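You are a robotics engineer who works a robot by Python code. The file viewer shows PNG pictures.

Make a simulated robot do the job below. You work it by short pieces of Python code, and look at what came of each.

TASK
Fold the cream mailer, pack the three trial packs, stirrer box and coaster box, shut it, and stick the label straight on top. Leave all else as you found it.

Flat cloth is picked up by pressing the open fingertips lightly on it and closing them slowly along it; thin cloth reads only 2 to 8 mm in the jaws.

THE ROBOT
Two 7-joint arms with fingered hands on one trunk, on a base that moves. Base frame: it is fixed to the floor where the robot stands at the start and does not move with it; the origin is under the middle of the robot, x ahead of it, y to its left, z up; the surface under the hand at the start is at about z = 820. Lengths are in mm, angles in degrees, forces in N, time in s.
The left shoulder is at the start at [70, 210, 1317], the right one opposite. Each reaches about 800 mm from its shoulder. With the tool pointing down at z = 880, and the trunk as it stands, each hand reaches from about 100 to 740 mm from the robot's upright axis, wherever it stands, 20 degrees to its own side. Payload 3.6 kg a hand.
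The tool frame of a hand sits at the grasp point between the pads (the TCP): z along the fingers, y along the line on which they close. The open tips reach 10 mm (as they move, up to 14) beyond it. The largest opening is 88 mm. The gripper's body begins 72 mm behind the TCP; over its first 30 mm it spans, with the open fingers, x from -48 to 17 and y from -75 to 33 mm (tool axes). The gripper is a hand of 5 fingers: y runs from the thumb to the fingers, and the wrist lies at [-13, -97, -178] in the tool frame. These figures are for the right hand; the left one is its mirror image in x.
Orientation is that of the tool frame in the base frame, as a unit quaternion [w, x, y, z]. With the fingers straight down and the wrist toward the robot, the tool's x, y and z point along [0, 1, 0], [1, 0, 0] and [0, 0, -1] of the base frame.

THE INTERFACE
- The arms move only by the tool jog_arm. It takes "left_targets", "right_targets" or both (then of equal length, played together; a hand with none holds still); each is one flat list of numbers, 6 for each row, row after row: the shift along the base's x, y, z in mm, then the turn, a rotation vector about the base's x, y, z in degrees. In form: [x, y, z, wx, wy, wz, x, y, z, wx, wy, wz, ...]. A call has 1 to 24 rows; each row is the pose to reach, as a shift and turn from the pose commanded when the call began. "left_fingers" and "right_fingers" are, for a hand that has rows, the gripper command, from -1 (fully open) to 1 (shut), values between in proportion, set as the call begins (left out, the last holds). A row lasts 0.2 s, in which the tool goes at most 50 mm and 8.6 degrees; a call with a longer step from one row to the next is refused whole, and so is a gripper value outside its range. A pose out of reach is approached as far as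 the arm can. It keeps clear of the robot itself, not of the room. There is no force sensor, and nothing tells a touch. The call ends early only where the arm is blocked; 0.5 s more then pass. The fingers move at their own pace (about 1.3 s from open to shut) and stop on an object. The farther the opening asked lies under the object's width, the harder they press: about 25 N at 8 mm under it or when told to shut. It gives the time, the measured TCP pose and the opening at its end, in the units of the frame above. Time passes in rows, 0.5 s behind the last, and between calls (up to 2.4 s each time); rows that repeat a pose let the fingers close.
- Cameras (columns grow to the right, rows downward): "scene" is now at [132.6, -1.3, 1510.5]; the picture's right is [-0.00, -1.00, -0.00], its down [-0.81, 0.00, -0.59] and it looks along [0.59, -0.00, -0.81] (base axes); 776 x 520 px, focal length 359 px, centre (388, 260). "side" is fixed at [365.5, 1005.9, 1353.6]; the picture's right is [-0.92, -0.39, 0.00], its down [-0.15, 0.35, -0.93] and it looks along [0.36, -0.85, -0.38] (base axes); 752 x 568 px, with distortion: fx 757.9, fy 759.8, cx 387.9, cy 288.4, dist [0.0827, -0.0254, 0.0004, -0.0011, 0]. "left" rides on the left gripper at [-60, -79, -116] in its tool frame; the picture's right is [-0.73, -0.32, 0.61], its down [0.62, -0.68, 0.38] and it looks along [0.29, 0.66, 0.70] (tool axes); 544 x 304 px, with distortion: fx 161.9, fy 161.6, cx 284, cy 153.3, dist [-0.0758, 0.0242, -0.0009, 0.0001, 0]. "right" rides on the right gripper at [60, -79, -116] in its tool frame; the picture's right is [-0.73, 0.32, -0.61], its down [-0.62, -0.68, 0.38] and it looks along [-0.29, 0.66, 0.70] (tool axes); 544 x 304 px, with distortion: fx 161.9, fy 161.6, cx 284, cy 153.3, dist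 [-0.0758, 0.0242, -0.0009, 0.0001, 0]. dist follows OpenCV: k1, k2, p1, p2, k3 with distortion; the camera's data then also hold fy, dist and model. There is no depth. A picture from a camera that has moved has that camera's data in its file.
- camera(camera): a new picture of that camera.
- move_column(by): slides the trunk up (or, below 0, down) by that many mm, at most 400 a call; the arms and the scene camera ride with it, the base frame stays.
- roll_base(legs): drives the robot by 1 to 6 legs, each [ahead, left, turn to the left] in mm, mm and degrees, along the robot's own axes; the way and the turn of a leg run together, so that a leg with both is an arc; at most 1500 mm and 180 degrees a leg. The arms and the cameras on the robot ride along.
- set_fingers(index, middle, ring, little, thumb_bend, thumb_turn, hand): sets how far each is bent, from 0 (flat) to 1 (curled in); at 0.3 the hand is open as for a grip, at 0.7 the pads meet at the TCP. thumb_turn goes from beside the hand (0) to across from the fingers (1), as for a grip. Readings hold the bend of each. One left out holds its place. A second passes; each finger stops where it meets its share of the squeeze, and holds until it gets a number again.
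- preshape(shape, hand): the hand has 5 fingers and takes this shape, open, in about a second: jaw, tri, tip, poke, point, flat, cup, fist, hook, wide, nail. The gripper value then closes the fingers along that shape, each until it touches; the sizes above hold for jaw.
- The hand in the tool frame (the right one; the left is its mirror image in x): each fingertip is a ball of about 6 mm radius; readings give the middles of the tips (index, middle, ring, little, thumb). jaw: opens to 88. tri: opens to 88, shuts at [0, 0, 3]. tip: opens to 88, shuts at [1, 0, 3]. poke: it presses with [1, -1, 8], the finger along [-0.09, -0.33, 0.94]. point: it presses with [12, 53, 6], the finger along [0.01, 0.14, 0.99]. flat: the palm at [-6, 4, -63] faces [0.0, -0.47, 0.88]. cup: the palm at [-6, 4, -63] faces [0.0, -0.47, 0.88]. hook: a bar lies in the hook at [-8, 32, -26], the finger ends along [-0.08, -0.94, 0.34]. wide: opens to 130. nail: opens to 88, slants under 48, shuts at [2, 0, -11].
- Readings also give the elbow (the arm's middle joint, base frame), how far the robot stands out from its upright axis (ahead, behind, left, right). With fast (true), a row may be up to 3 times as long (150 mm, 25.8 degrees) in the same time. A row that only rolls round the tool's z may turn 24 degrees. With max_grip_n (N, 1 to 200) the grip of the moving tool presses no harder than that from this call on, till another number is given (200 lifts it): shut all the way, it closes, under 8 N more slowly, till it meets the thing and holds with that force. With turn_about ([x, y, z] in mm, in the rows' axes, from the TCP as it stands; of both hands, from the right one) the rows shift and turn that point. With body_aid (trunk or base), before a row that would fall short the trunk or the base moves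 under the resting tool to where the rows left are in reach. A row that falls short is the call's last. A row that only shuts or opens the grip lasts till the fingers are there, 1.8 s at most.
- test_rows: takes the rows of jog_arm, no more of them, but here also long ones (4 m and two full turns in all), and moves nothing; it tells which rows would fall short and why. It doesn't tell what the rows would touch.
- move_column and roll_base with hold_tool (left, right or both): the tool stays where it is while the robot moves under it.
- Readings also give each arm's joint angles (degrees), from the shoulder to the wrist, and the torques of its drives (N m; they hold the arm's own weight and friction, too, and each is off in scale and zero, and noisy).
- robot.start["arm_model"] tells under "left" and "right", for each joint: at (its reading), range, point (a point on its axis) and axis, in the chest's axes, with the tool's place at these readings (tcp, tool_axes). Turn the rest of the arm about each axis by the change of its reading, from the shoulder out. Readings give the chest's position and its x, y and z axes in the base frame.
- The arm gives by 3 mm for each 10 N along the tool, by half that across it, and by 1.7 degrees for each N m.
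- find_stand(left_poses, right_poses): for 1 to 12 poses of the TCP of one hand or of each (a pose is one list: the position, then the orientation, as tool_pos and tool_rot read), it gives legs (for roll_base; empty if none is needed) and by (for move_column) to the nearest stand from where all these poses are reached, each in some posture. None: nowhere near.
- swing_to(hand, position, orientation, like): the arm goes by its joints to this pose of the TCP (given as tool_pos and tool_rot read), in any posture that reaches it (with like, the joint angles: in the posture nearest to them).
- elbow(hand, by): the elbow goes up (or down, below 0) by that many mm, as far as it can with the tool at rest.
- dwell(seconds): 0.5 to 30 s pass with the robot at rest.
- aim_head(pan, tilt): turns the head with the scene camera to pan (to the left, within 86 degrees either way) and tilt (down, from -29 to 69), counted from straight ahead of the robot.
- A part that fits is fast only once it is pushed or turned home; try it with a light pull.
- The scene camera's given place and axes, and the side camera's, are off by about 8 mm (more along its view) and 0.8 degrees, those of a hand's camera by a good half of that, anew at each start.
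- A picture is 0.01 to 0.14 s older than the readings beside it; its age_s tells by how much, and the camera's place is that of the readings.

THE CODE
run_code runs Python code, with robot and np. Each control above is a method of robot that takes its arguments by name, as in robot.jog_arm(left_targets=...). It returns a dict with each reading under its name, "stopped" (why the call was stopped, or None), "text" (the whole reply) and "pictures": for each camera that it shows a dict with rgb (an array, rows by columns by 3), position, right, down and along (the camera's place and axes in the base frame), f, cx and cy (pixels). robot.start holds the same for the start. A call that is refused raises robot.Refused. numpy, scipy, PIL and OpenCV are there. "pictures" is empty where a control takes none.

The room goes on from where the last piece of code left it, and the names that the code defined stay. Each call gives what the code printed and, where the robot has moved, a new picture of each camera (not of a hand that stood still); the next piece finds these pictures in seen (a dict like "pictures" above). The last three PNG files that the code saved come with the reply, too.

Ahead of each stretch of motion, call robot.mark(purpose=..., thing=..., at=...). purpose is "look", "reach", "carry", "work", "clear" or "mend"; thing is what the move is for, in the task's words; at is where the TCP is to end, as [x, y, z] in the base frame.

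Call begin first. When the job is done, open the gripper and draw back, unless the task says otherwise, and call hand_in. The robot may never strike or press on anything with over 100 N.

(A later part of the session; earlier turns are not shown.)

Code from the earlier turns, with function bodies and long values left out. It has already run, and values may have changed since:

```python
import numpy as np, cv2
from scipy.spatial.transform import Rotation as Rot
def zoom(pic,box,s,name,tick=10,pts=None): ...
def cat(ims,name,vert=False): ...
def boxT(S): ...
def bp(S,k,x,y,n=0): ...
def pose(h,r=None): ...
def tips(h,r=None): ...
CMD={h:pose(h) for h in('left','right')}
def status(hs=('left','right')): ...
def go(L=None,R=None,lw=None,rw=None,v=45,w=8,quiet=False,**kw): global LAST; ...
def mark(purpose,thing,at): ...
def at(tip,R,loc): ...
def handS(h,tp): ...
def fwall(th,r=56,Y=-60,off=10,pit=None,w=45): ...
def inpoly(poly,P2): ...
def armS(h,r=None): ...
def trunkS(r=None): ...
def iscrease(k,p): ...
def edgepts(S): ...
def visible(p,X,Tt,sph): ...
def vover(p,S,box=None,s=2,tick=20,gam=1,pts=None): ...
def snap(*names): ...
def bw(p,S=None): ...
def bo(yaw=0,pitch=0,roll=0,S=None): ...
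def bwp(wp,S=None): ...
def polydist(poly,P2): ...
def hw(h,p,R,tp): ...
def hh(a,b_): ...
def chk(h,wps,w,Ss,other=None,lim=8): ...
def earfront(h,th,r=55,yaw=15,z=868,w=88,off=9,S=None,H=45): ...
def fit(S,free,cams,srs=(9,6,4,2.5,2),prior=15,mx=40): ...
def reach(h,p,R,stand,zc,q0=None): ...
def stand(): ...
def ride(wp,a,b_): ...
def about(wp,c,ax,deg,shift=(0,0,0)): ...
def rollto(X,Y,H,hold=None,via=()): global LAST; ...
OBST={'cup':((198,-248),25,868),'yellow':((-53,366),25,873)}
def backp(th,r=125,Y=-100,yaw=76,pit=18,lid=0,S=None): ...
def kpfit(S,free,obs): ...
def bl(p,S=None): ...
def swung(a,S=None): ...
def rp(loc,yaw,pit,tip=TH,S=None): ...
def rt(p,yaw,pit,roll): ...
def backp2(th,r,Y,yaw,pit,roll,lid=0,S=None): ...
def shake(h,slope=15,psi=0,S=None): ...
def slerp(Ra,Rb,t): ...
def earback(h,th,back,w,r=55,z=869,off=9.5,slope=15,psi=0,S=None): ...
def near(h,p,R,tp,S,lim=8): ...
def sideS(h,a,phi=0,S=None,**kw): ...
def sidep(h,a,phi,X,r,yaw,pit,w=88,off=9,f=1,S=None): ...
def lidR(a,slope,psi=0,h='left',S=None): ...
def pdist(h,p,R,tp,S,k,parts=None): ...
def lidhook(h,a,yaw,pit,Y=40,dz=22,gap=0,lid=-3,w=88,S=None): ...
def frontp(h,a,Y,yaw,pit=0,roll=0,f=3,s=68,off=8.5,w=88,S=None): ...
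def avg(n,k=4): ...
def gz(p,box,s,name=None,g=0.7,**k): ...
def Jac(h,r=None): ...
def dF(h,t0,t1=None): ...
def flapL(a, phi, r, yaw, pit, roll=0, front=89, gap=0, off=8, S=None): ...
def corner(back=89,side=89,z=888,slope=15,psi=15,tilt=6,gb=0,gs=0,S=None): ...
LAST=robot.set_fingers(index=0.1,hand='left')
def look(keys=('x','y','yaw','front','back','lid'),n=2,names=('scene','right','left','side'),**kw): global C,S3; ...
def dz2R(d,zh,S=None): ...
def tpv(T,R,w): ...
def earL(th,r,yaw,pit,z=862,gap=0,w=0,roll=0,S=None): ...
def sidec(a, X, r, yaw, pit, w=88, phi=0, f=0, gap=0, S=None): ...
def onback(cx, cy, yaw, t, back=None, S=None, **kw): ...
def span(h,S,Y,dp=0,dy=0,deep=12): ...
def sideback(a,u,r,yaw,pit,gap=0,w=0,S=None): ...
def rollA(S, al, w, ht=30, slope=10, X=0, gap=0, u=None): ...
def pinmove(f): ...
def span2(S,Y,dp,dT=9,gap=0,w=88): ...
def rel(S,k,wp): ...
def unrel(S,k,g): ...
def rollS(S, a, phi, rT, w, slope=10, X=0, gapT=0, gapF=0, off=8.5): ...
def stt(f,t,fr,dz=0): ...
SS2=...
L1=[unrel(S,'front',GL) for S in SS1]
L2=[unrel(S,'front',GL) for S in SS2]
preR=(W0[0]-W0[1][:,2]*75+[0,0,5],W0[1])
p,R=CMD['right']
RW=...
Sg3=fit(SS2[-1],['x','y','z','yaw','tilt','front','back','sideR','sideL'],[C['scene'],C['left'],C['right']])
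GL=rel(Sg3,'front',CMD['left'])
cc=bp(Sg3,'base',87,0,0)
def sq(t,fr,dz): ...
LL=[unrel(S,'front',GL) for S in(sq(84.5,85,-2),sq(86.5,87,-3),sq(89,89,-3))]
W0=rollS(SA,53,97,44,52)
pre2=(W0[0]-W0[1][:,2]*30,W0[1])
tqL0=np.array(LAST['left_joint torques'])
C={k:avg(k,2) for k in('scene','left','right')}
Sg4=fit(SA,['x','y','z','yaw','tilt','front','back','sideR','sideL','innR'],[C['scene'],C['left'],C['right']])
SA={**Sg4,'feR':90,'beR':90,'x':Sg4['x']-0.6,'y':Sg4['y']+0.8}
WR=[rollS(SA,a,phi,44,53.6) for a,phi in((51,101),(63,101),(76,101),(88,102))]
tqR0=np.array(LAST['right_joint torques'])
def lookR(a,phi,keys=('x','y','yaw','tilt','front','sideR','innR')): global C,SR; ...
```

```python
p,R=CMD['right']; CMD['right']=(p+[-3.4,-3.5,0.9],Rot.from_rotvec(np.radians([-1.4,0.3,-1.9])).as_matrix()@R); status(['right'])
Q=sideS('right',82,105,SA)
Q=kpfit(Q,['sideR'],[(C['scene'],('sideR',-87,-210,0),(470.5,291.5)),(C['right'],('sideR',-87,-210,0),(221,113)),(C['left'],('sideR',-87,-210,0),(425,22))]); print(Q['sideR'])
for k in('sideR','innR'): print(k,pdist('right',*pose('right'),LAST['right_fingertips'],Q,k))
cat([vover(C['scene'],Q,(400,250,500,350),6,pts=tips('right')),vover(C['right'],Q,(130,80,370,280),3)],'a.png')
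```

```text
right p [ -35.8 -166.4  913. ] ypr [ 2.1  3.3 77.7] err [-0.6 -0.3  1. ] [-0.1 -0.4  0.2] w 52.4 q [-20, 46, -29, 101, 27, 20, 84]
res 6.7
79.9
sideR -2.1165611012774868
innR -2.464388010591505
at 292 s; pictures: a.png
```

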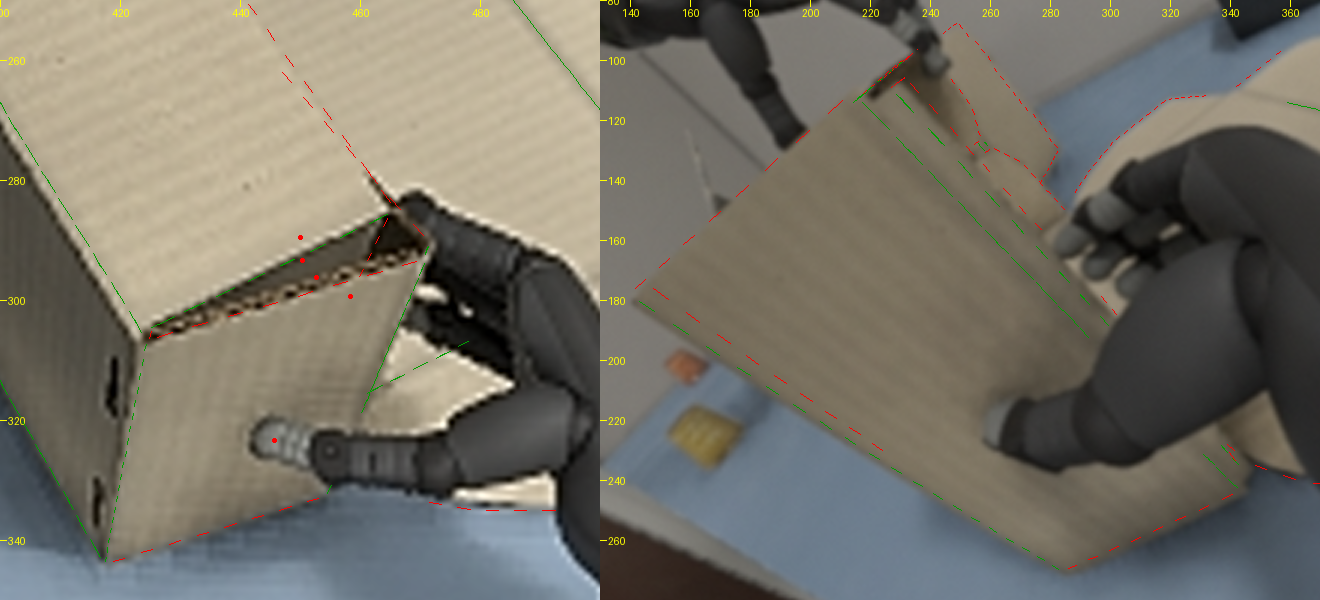

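```python
seq=((86,104),(89,108),(89,118),(89,128),(89,138))
WR=[rollS(SA,a,phi,43,53,gapT=-1.5,gapF=-0.5) for a,phi in seq]
print([(x[0].round(),x[2]) for x in WR])
chk('right',[x[:2] for x in WR],53,[sideS('right',a,phi,SA) for a,phi in seq],lim=6)
tqR0=np.array(LAST['right_joint torques'])
go(R=[(*x[:2],10) for x in WR],w=6)
lookR(89,138,('x','y','yaw','innR'))
```

```text
[(array([ -33., -162.,  911.]), np.float64(38.0)), (array([ -31., -157.,  911.]), np.float64(31.0)), (array([ -32., -151.,  911.]), np.float64(20.0)), (array([ -34., -144.,  911.]), np.float64(7.5)), (array([ -39., -138.,  911.]), np.float64(-6.0))]
0 [ -33 -162  911] ['feR:thumb-5', 'beR:thumb-5', 'sideR:thumb--1', 'innR:index--1'] | hands index/index 124
1 [ -31 -157  911] ['feR:thumb-3', 'beR:thumb-3', 'sideR:thumb--2', 'innR:index--1'] | hands index/index 118
2 [ -32 -151  911] ['feR:thumb-3', 'beR:thumb-3', 'sideR:thumb--2', 'innR:index--1'] | hands index/index 110
3 [ -34 -144  911] ['feR:thumb-3', 'beR:thumb-3', 'sideR:thumb--2', 'stripR:thumb-5', 'innR:index--1'] | hands index/index 100
4 [ -39 -138  911] ['feR:thumb-1', 'beR:thumb-3', 'sideR:thumb--3', 'stripR:thumb--3', 'innR:index--1'] | hands index/index 91
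right p [ -37.  -137.2  910.6] ypr [45.9  1.9 78.9] err [ 1.8  0.6 -0.2] [ 0.2 -0.5 -0. ] w 51.6 q [30, 51, -76, 75, -7, 52, 127]
{'x': 21.7, 'y': -39.2, 'yaw': -52.0, 'front': 91.2, 'feL': 82, 'feR': 90, 'back': 89.6, 'lid': 0, 'beR': 90, 'sideR': 89, 'stripR': 69.0, 'innR': 69.4, 'beL': 83, 'tilt': 89.1, 'z': 88.3, 'roll': 0, 'sideL': 40.9, 'innL': -0.2}
[[5.1, 31.8, 3.0], [-9.7, 31.9, 3.2], [-22.7, 33.0, -0.3], [-35.9, 34.1, -9.9], [0.2, -32.6, 2.3]] [7.6 2.3 0.5]
left p [ 68.4 -47.4 988.4] ypr [-52.5  -0.1  -0.3] err [-1.4  0.3  2.9] [ 0.2  0.2 -0.1] w 71.6 q [79, 14, -102, 81, 83, -37, -3]
tips in box [[-4.9, -75.4, 34.0], [9.7, -74.9, 36.4], [21.9, -73.1, 42.0], [33.1, -70.7, 53.6], [0.3, -139.2, 42.2]]
at 295 s; pictures: scene, right, side, a.png, c.png
```

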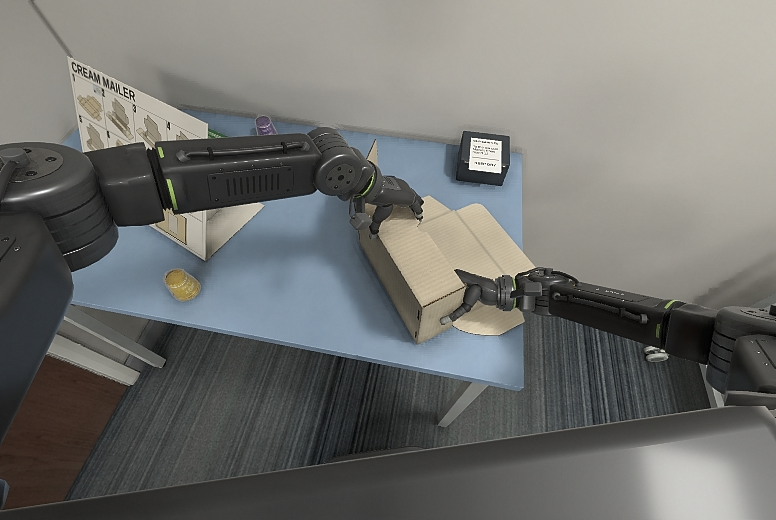

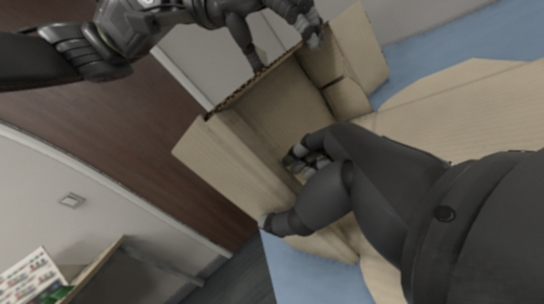

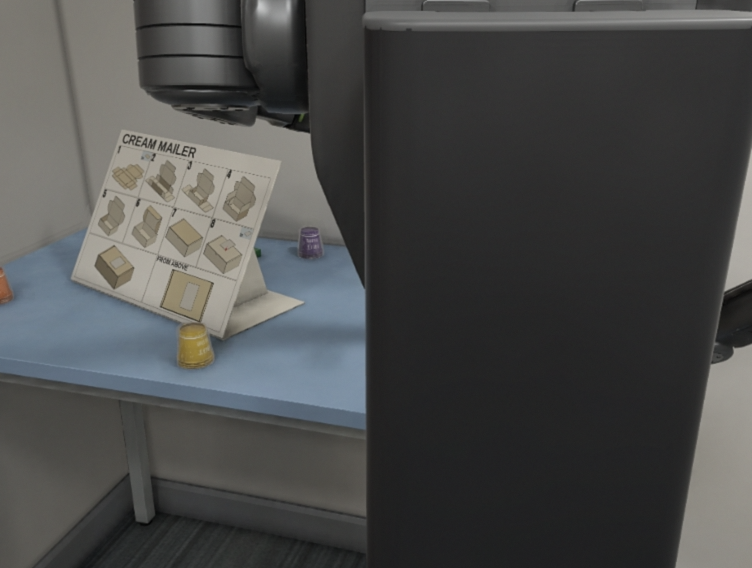

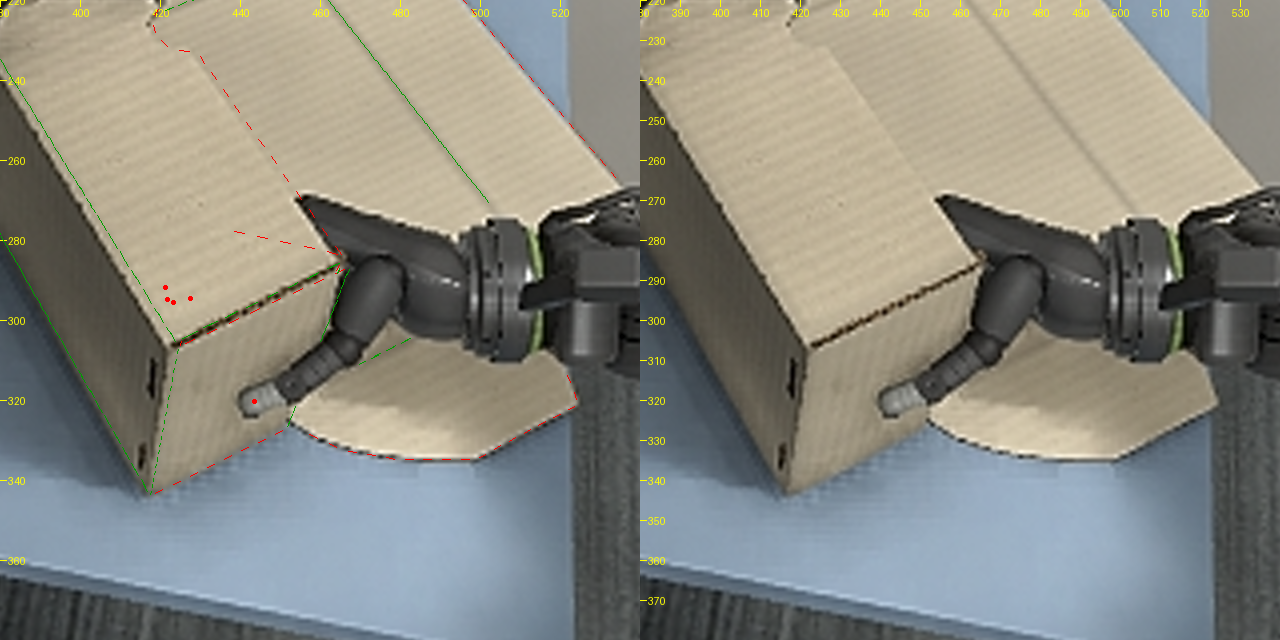

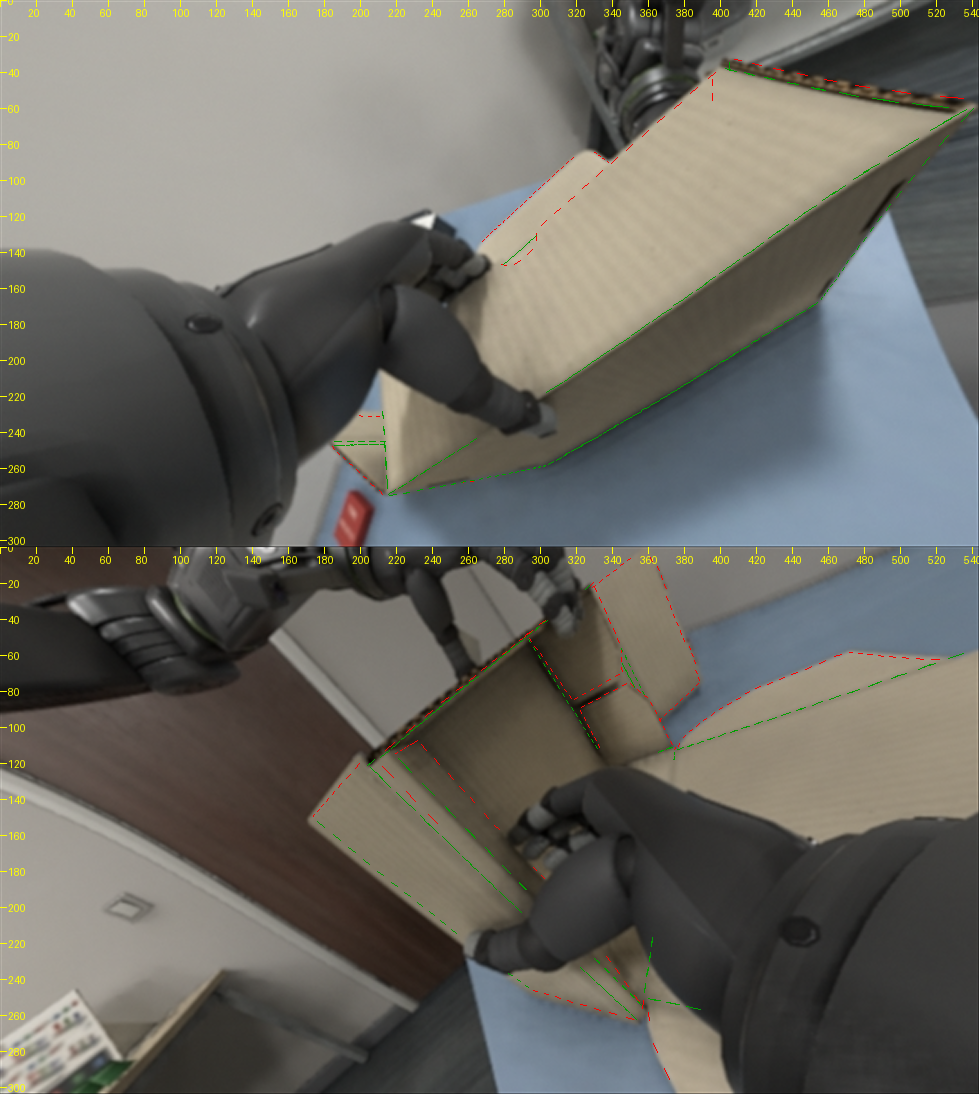

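```python
def rollT(S,al,w,rT,u=-7.0,slope=10,X=0): return rollA(S,al,w,ht=rT,slope=slope,X=X,u=u)
t1=rollT(SA,-8,30,41)
print(t1[0]-CMD['right'][0])
go(R=[(*t1,7),t1],rw=30)
lookR(89,155,('x','y','yaw','innR'))
```

```text
[-8.94 -5.85  0.08]
right p [ -47.7 -143.1  910.6] ypr [46.5  0.6 78.9] err [-0.1  0.6 -0.2] [ 0.  -0.3 -0.1] w 22.4 q [30, 52, -77, 76, -8, 54, 127]
{'x': 23.6, 'y': -37.0, 'yaw': -52.1, 'front': 91.2, 'feL': 82, 'feR': 90, 'back': 89.6, 'lid': 0, 'beR': 90, 'sideR': 89, 'stripR': 77.5, 'innR': 104.6, 'beL': 83, 'tilt': 89.1, 'z': 88.3, 'roll': 0, 'sideL': 40.9, 'innL': -0.2}
[[4.9, 13.0, 1.9], [-8.4, 16.0, 2.0], [-23.6, 15.7, -0.8], [-34.4, 18.6, -9.7], [-0.7, -13.0, 0.9]] [11.4  6.  -1.1]
left p [ 71.4 -46.9 988.3] ypr [-52.3  -0.1  -0.4] err [1.6 0.9 2.8] [0.1 0.3 0. ] w 70.5 q [79, 14, -102, 80, 83, -37, -3]
tips in box [[-4.7, -109.0, 35.4], [8.4, -105.6, 37.2], [22.8, -105.1, 42.6], [31.9, -100.7, 52.8], [0.7, -134.4, 40.9]]
at 297 s; pictures: scene, right, side, a.png, c.png
```

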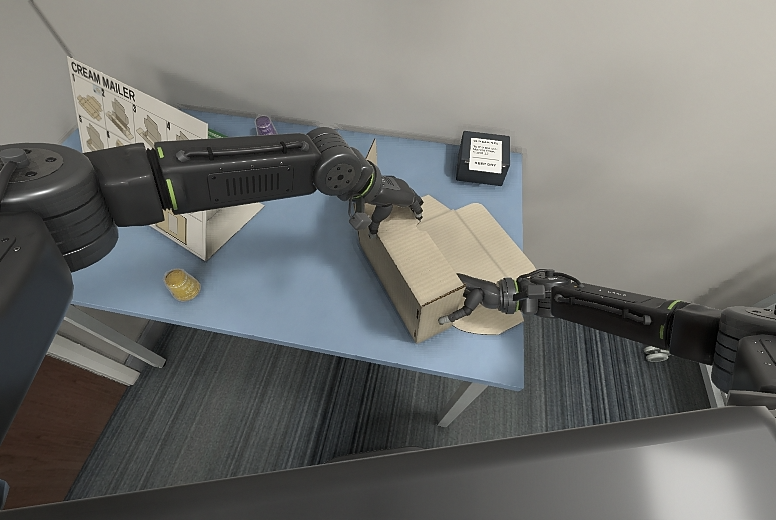

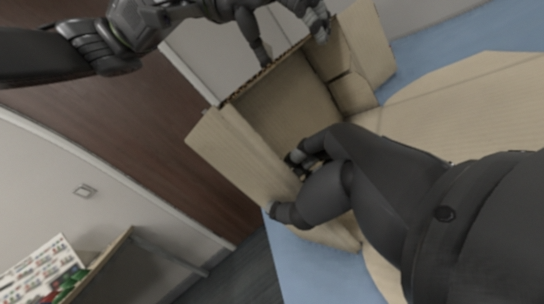

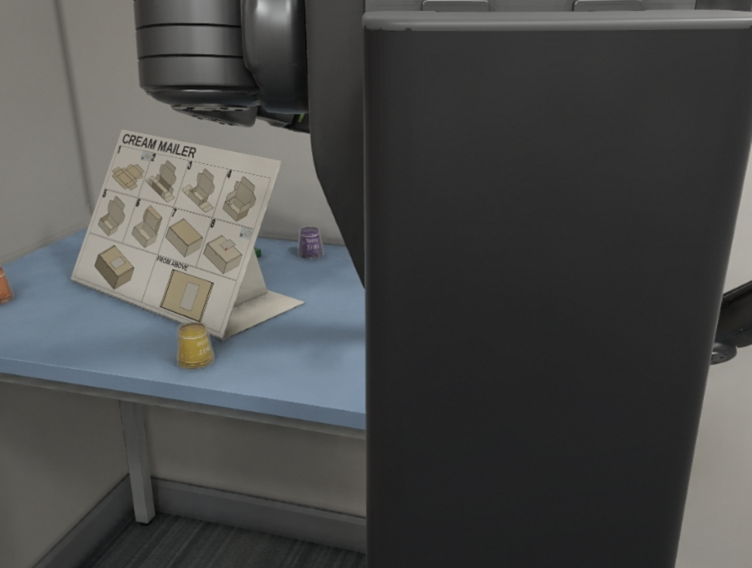

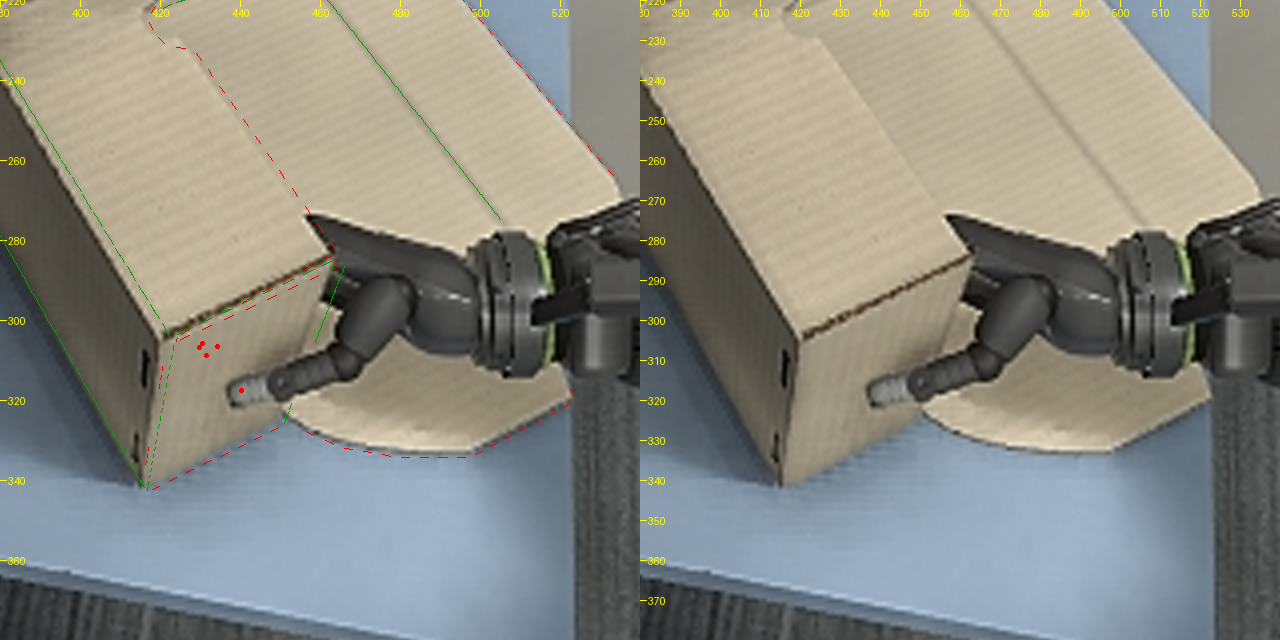

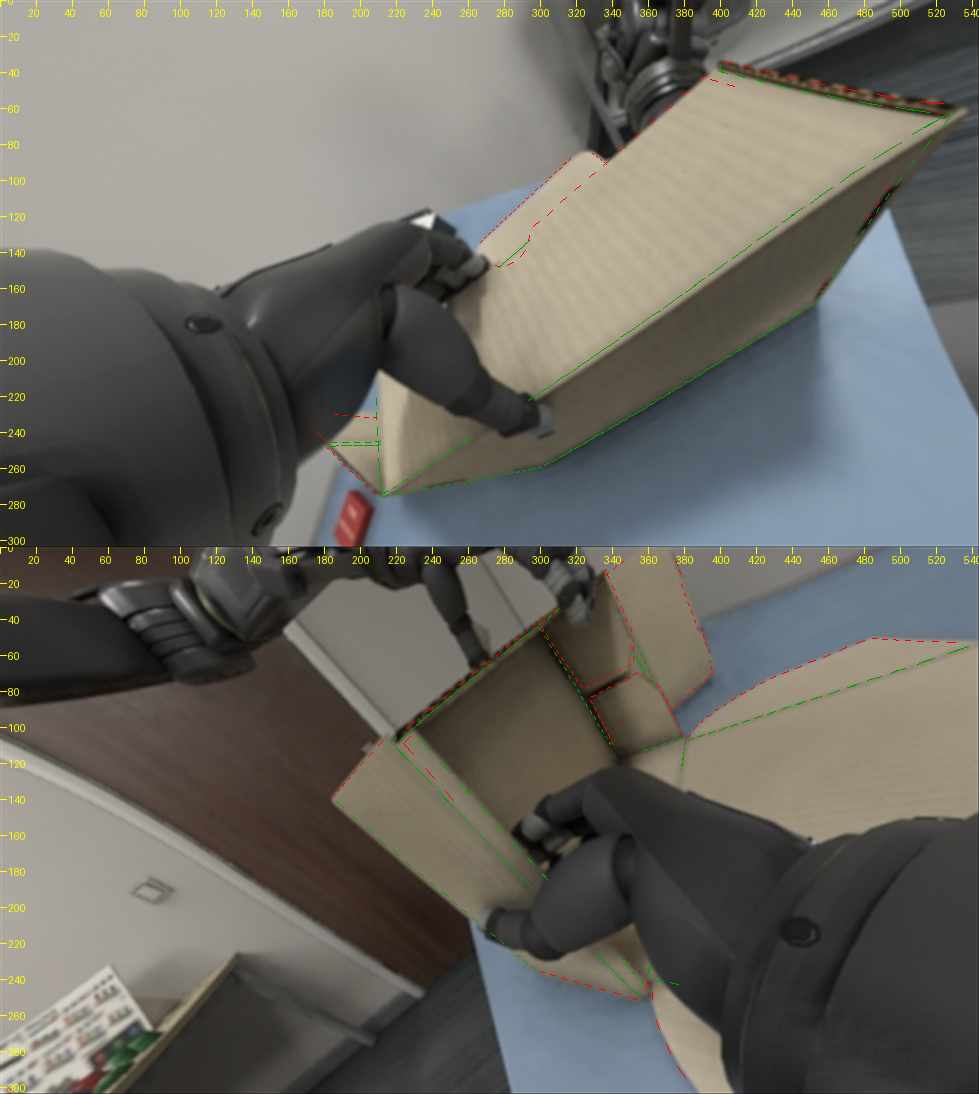

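```python
Rb,tb=boxT(SA)['base']; eu=Rb[:,1]; eh=Rb[:,2]
p,R=CMD['right']; t2=about((p,R),p,[0,0,1],-4,-eu*3)
go(R=[t2,t2,t2],rw=0,max_grip_n=200)
SA={**SA,'x':SA['x']+4*eu[0],'y':SA['y']+4*eu[1]}
lookR(90,180,('x','y','yaw'))
c=avg('scene',4); gz(c,(395,280,455,355),12,'b.png',g=0.6)
```

```text
right p [ -51.3 -146.1  911.2] ypr [42.7  0.6 79.1] err [-1.3 -0.6  0.4] [ 0.1 -0.2  0.1] w 13.6 q [27, 54, -75, 79, -5, 50, 124]
{'x': 27.3, 'y': -35.2, 'yaw': -51.5, 'front': 91.2, 'feL': 82, 'feR': 90, 'back': 89.6, 'lid': 0, 'beR': 90, 'sideR': 90, 'stripR': 90.0, 'innR': 90.0, 'beL': 83, 'tilt': 89.1, 'z': 88.3, 'roll': 0, 'sideL': 40.9, 'innL': -0.2}
[[2.5, 7.8, 2.9], [-8.6, 10.2, 0.3], [-22.6, 10.2, 0.1], [-35.2, 10.9, -9.7], [-0.8, -7.6, -0.4]] [13.1  6.7 -2. ]
left p [ 70.9 -47.  988.3] ypr [-52.3  -0.1  -0.4] err [1.2 0.7 2.8] [0.1 0.3 0. ] w 69.4 q [78, 14, -102, 80, 84, -37, -3]
tips in box [[-2.8, -123.0, 34.1], [7.7, -120.2, 38.4], [21.4, -120.0, 41.0], [32.1, -118.6, 52.8], [-0.1, -138.1, 38.9]]
at 298 s; pictures: scene, right, side, a.png, c.png, b.png
```

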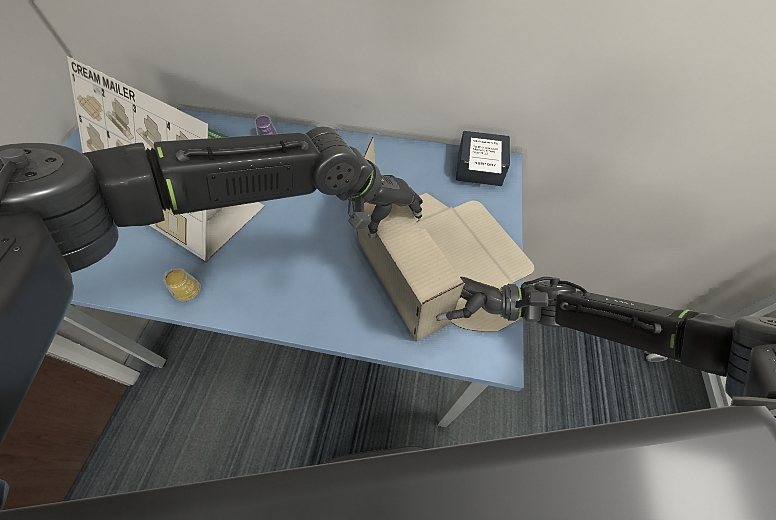

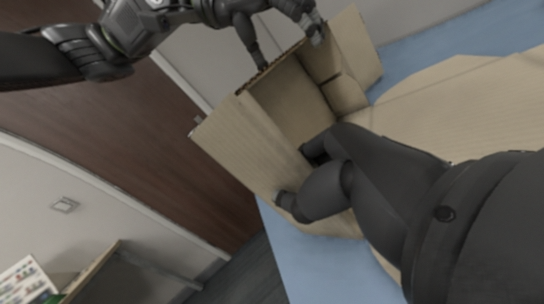

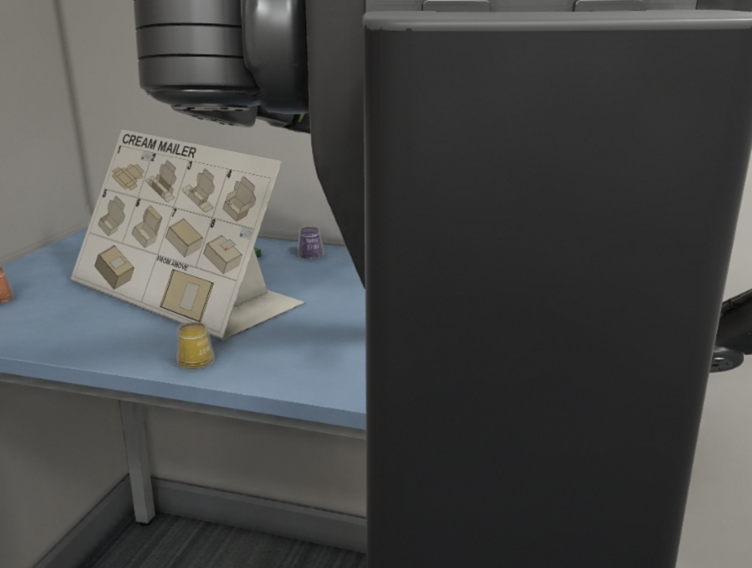

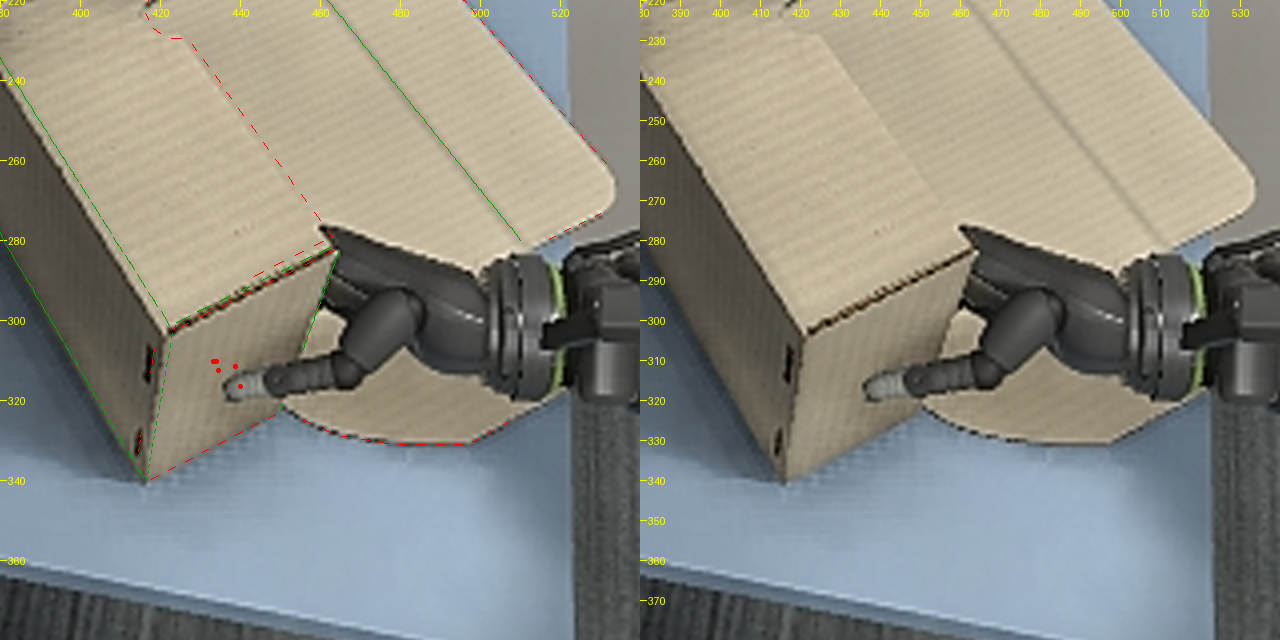

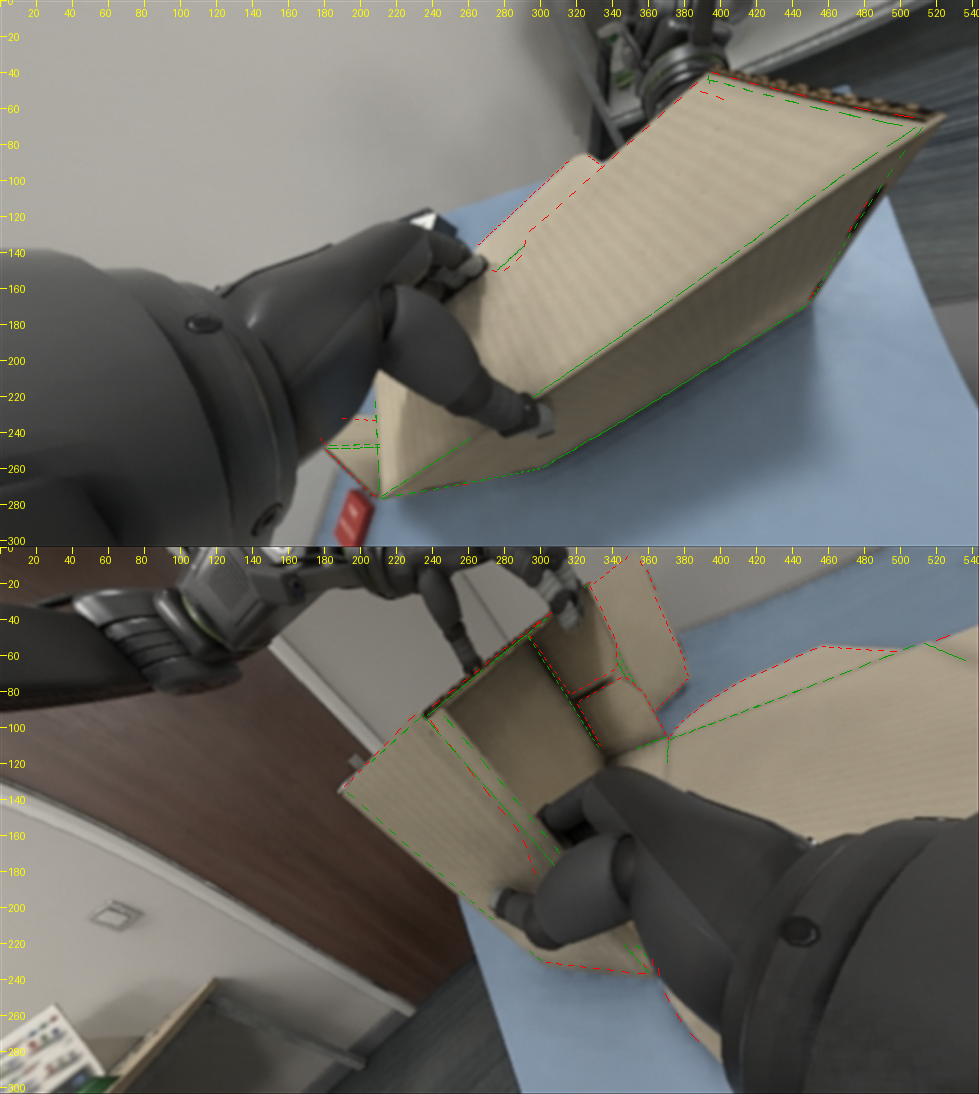

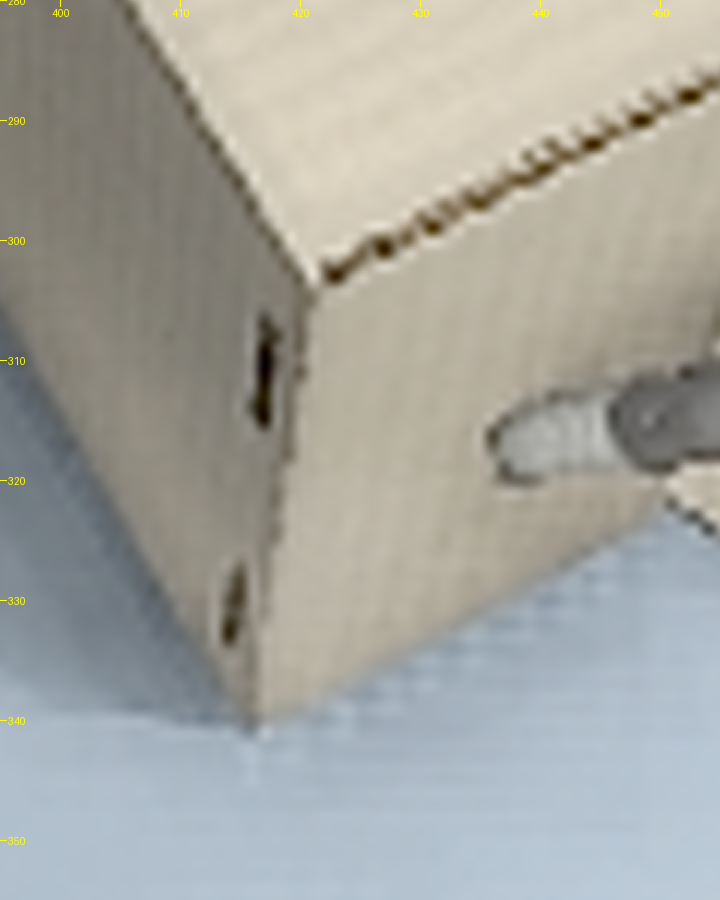

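```python
mark('clear','cream mailer, right side roll',CMD['right'][0])
go(R=[CMD['right']],rw=44)
lookR(90,180,('x','y','yaw'))
c=avg('scene',4); r_=avg('right',4); cat([gz(c,(395,270,475,355),8,None,g=0.6),gz(r_,(180,40,340,240),4,None,g=0.6)],'b.png')
```

```text
right p [ -51.1 -144.1  910.8] ypr [43.1  1.  79. ] err [-1.   1.4 -0. ] [ 0.2 -0.3  0.1] w 45.0 q [27, 53, -75, 79, -5, 50, 124]
{'x': 22.0, 'y': -38.8, 'yaw': -51.3, 'front': 91.2, 'feL': 82, 'feR': 90, 'back': 89.6, 'lid': 0, 'beR': 90, 'sideR': 90, 'stripR': 90.0, 'innR': 90.0, 'beL': 83, 'tilt': 89.1, 'z': 88.3, 'roll': 0, 'sideL': 40.9, 'innL': -0.2}
[[5.2, 27.7, 3.4], [-9.0, 27.7, 3.5], [-23.1, 29.0, 0.1], [-34.8, 31.0, -10.1], [0.6, -28.5, 3.2]] [ 5.9 -0.1 -0.6]
left p [ 69.5 -48.4 986.3] ypr [-52.4  -0.   -0.5] err [-0.3 -0.7  0.8] [ 0.   0.3 -0.1] w 69.9 q [78, 14, -102, 81, 83, -36, -3]
tips in box [[-5.1, -95.5, 30.6], [8.9, -95.3, 33.0], [22.2, -93.6, 38.7], [31.9, -90.8, 50.7], [-0.3, -151.5, 34.9]]
at 301 s; pictures: scene, right, side, a.png, c.png, b.png
```

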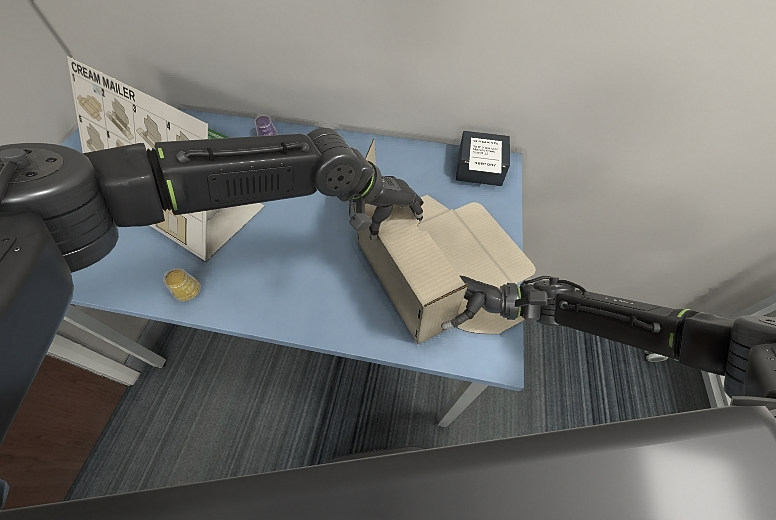

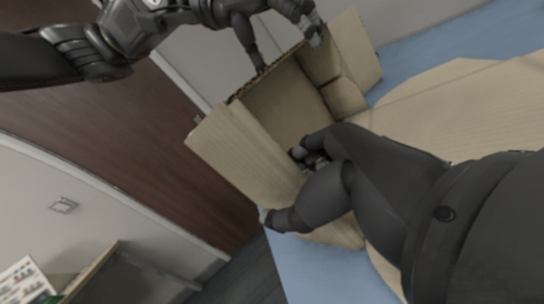

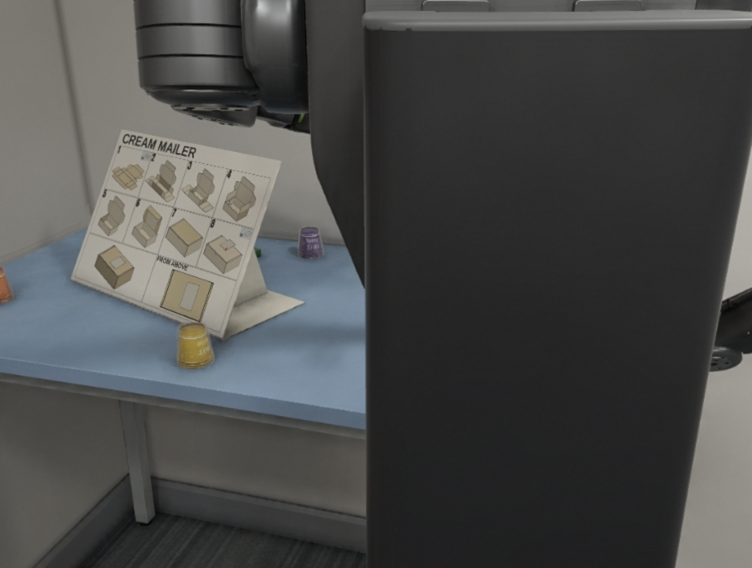

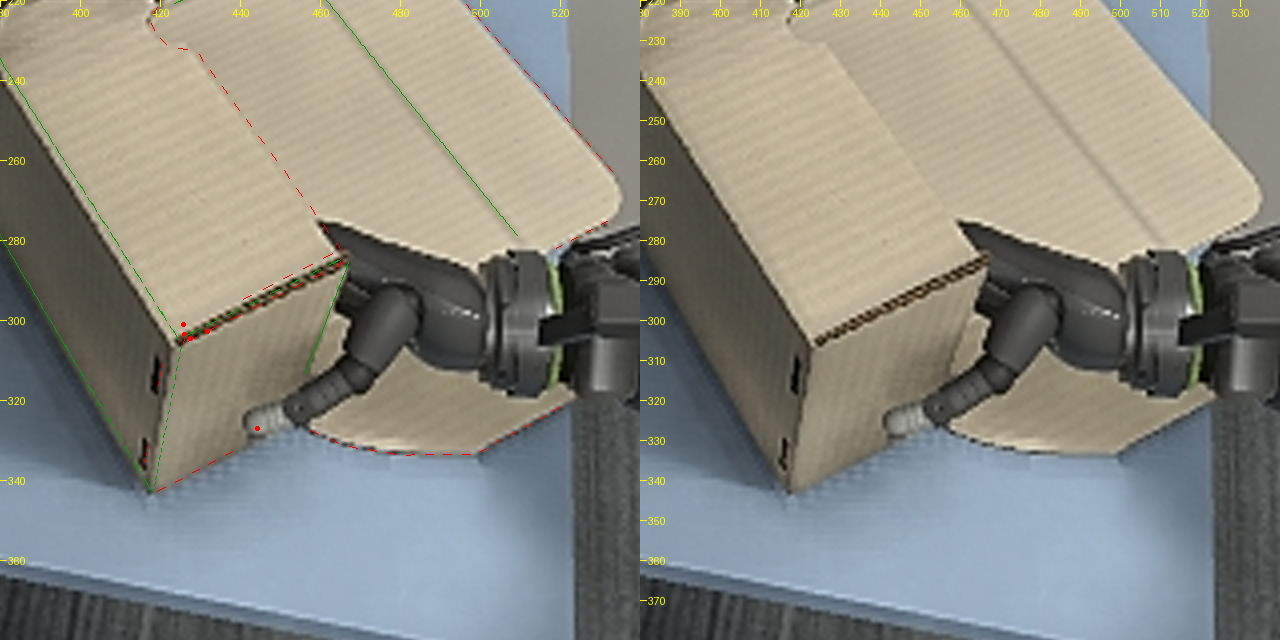

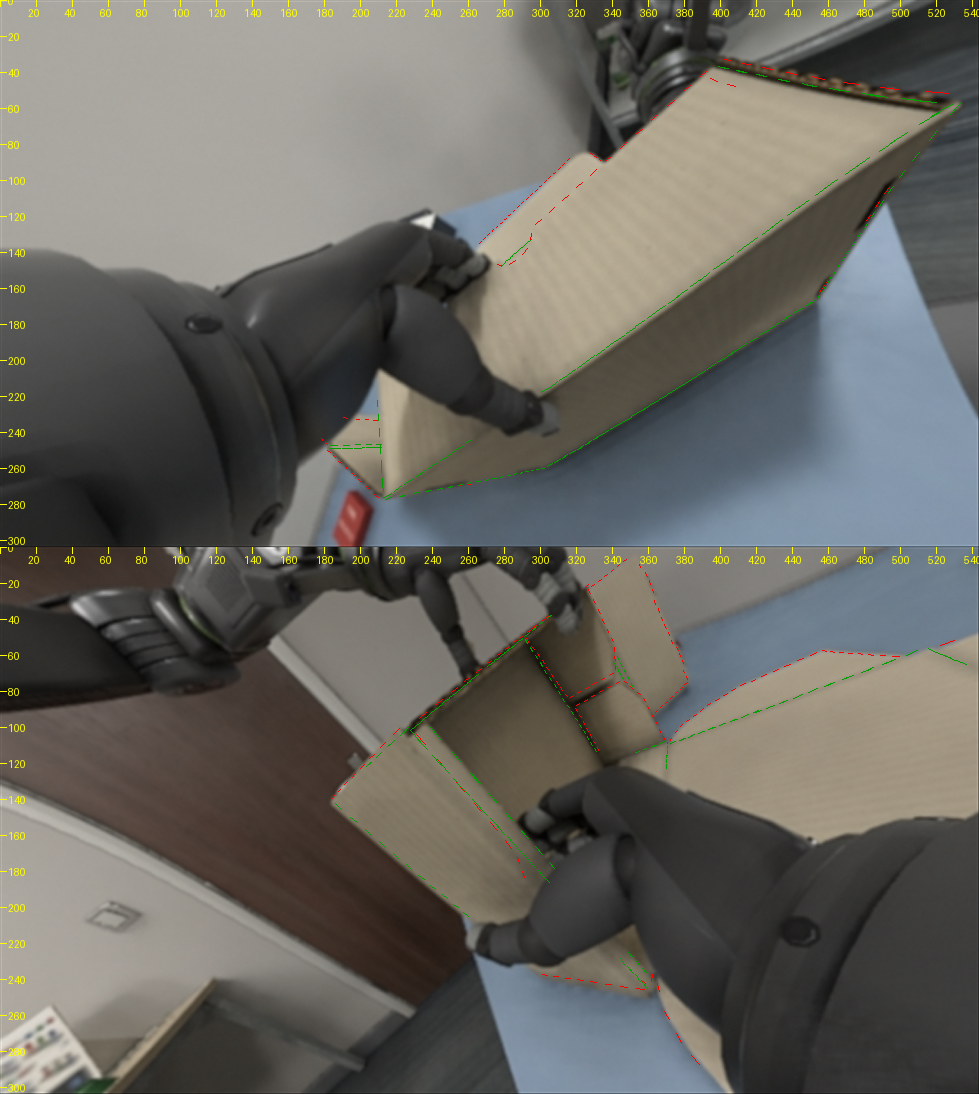

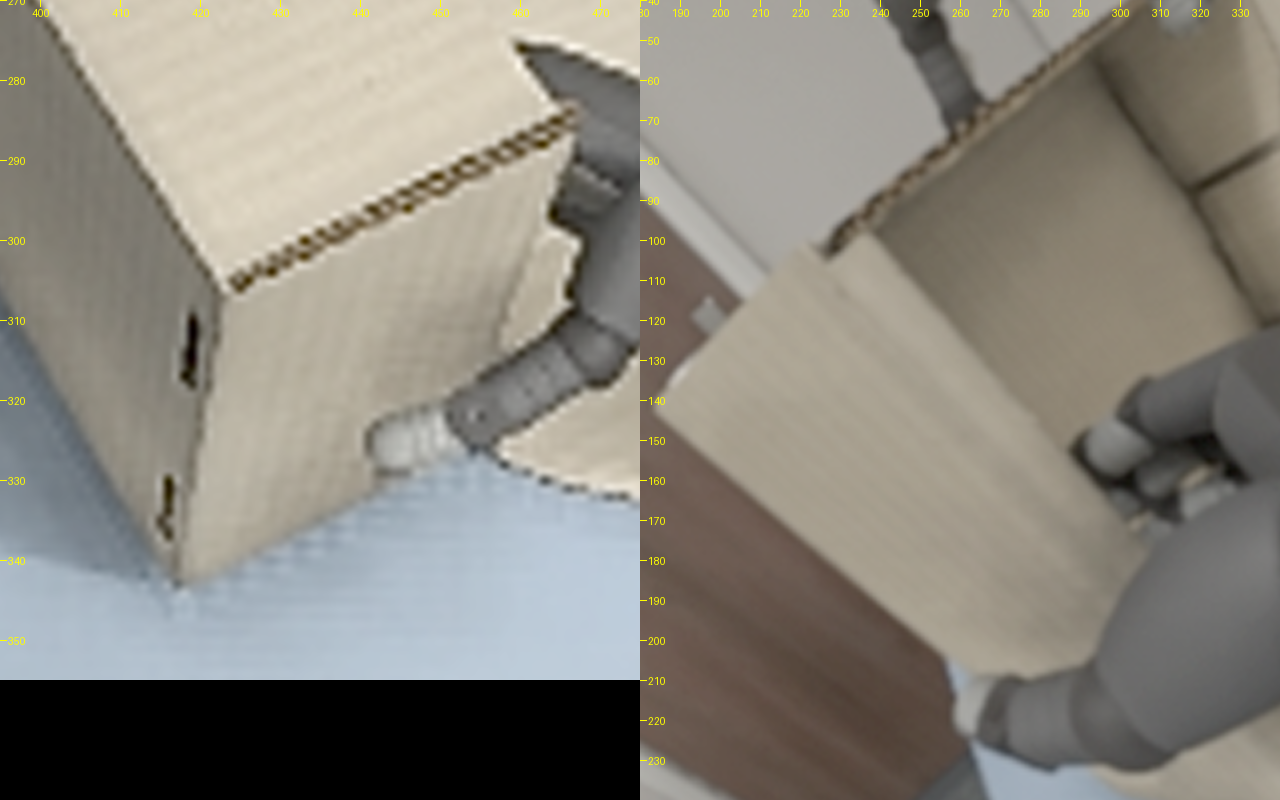

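```python
ims=[]
for phi in(155,167,180):
    Q=sideS('right',90,phi,SR); Q['stripR']=85; Q['innR']=phi-85
    pts=np.array([bp(Q,'innR',x,-293,0) for x in np.linspace(-81,81,20)]+[bp(Q,'innR',-82,-y,0) for y in np.linspace(217,293,8)])
    ims.append(gz(r_,(200,70,330,200),4,None,g=0.6,pts=pts))
cat(ims,'a.png'); print(r_['position'],(r_['position']-boxT(SR)['base'][1])@boxT(SR)['base'][0])
```

```text
[ -35.62 -272.45  994.18] [ -82.07 -191.05  147.63]
at 301 s; pictures: a.png
```

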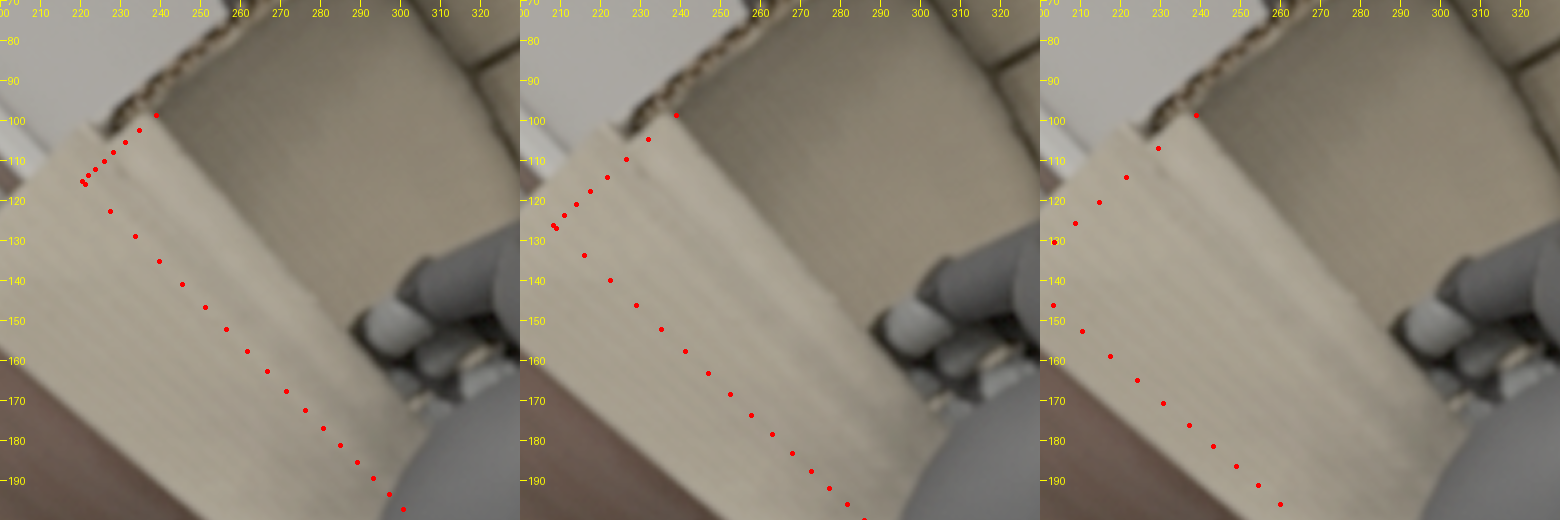

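```python
p,R=CMD['right']
go(R=[(p+eu*3,R),(p+eu*5+eh*8,R),(p+eu*6+eh*18,R)],rw=70)
lookR(90,180,('x','y','yaw'))
c=avg('scene',4); r_=avg('right',4); cat([gz(c,(395,270,475,355),8,None,g=0.6),gz(r_,(180,40,340,240),4,None,g=0.6)],'b.png')
```

```text
right p [ -35.9 -156.   911.2] ypr [43.3  1.2 78.9] err [-1.6  0.   0.1] [ 0.1 -0.4  0.2] w 71.0 q [28, 53, -75, 76, -5, 53, 126]
{'x': 23.2, 'y': -38.1, 'yaw': -51.9, 'front': 91.2, 'feL': 82, 'feR': 90, 'back': 89.6, 'lid': 0, 'beR': 90, 'sideR': 90, 'stripR': 90.0, 'innR': 90.0, 'beL': 83, 'tilt': 89.1, 'z': 88.3, 'roll': 0, 'sideL': 40.9, 'innL': -0.2}
[[5.0, 41.9, 4.7], [-9.7, 41.3, 2.3], [-23.6, 41.4, 0.2], [-36.6, 41.6, -13.2], [0.6, -42.3, 3.2]] [ 7.1 -0.8  0.2]
left p [ 69.6 -48.4 986.4] ypr [-52.2   0.1  -0.5] err [-0.2 -0.6  0.9] [-0.   0.2  0.1] w 70.8 q [79, 14, -102, 81, 83, -36, -2]
tips in box [[-4.8, -77.8, 47.8], [9.2, -78.0, 52.8], [22.5, -77.5, 57.3], [33.0, -76.2, 72.8], [-0.3, -161.6, 56.1]]
at 302 s; pictures: scene, right, side, a.png, c.png, b.png
```

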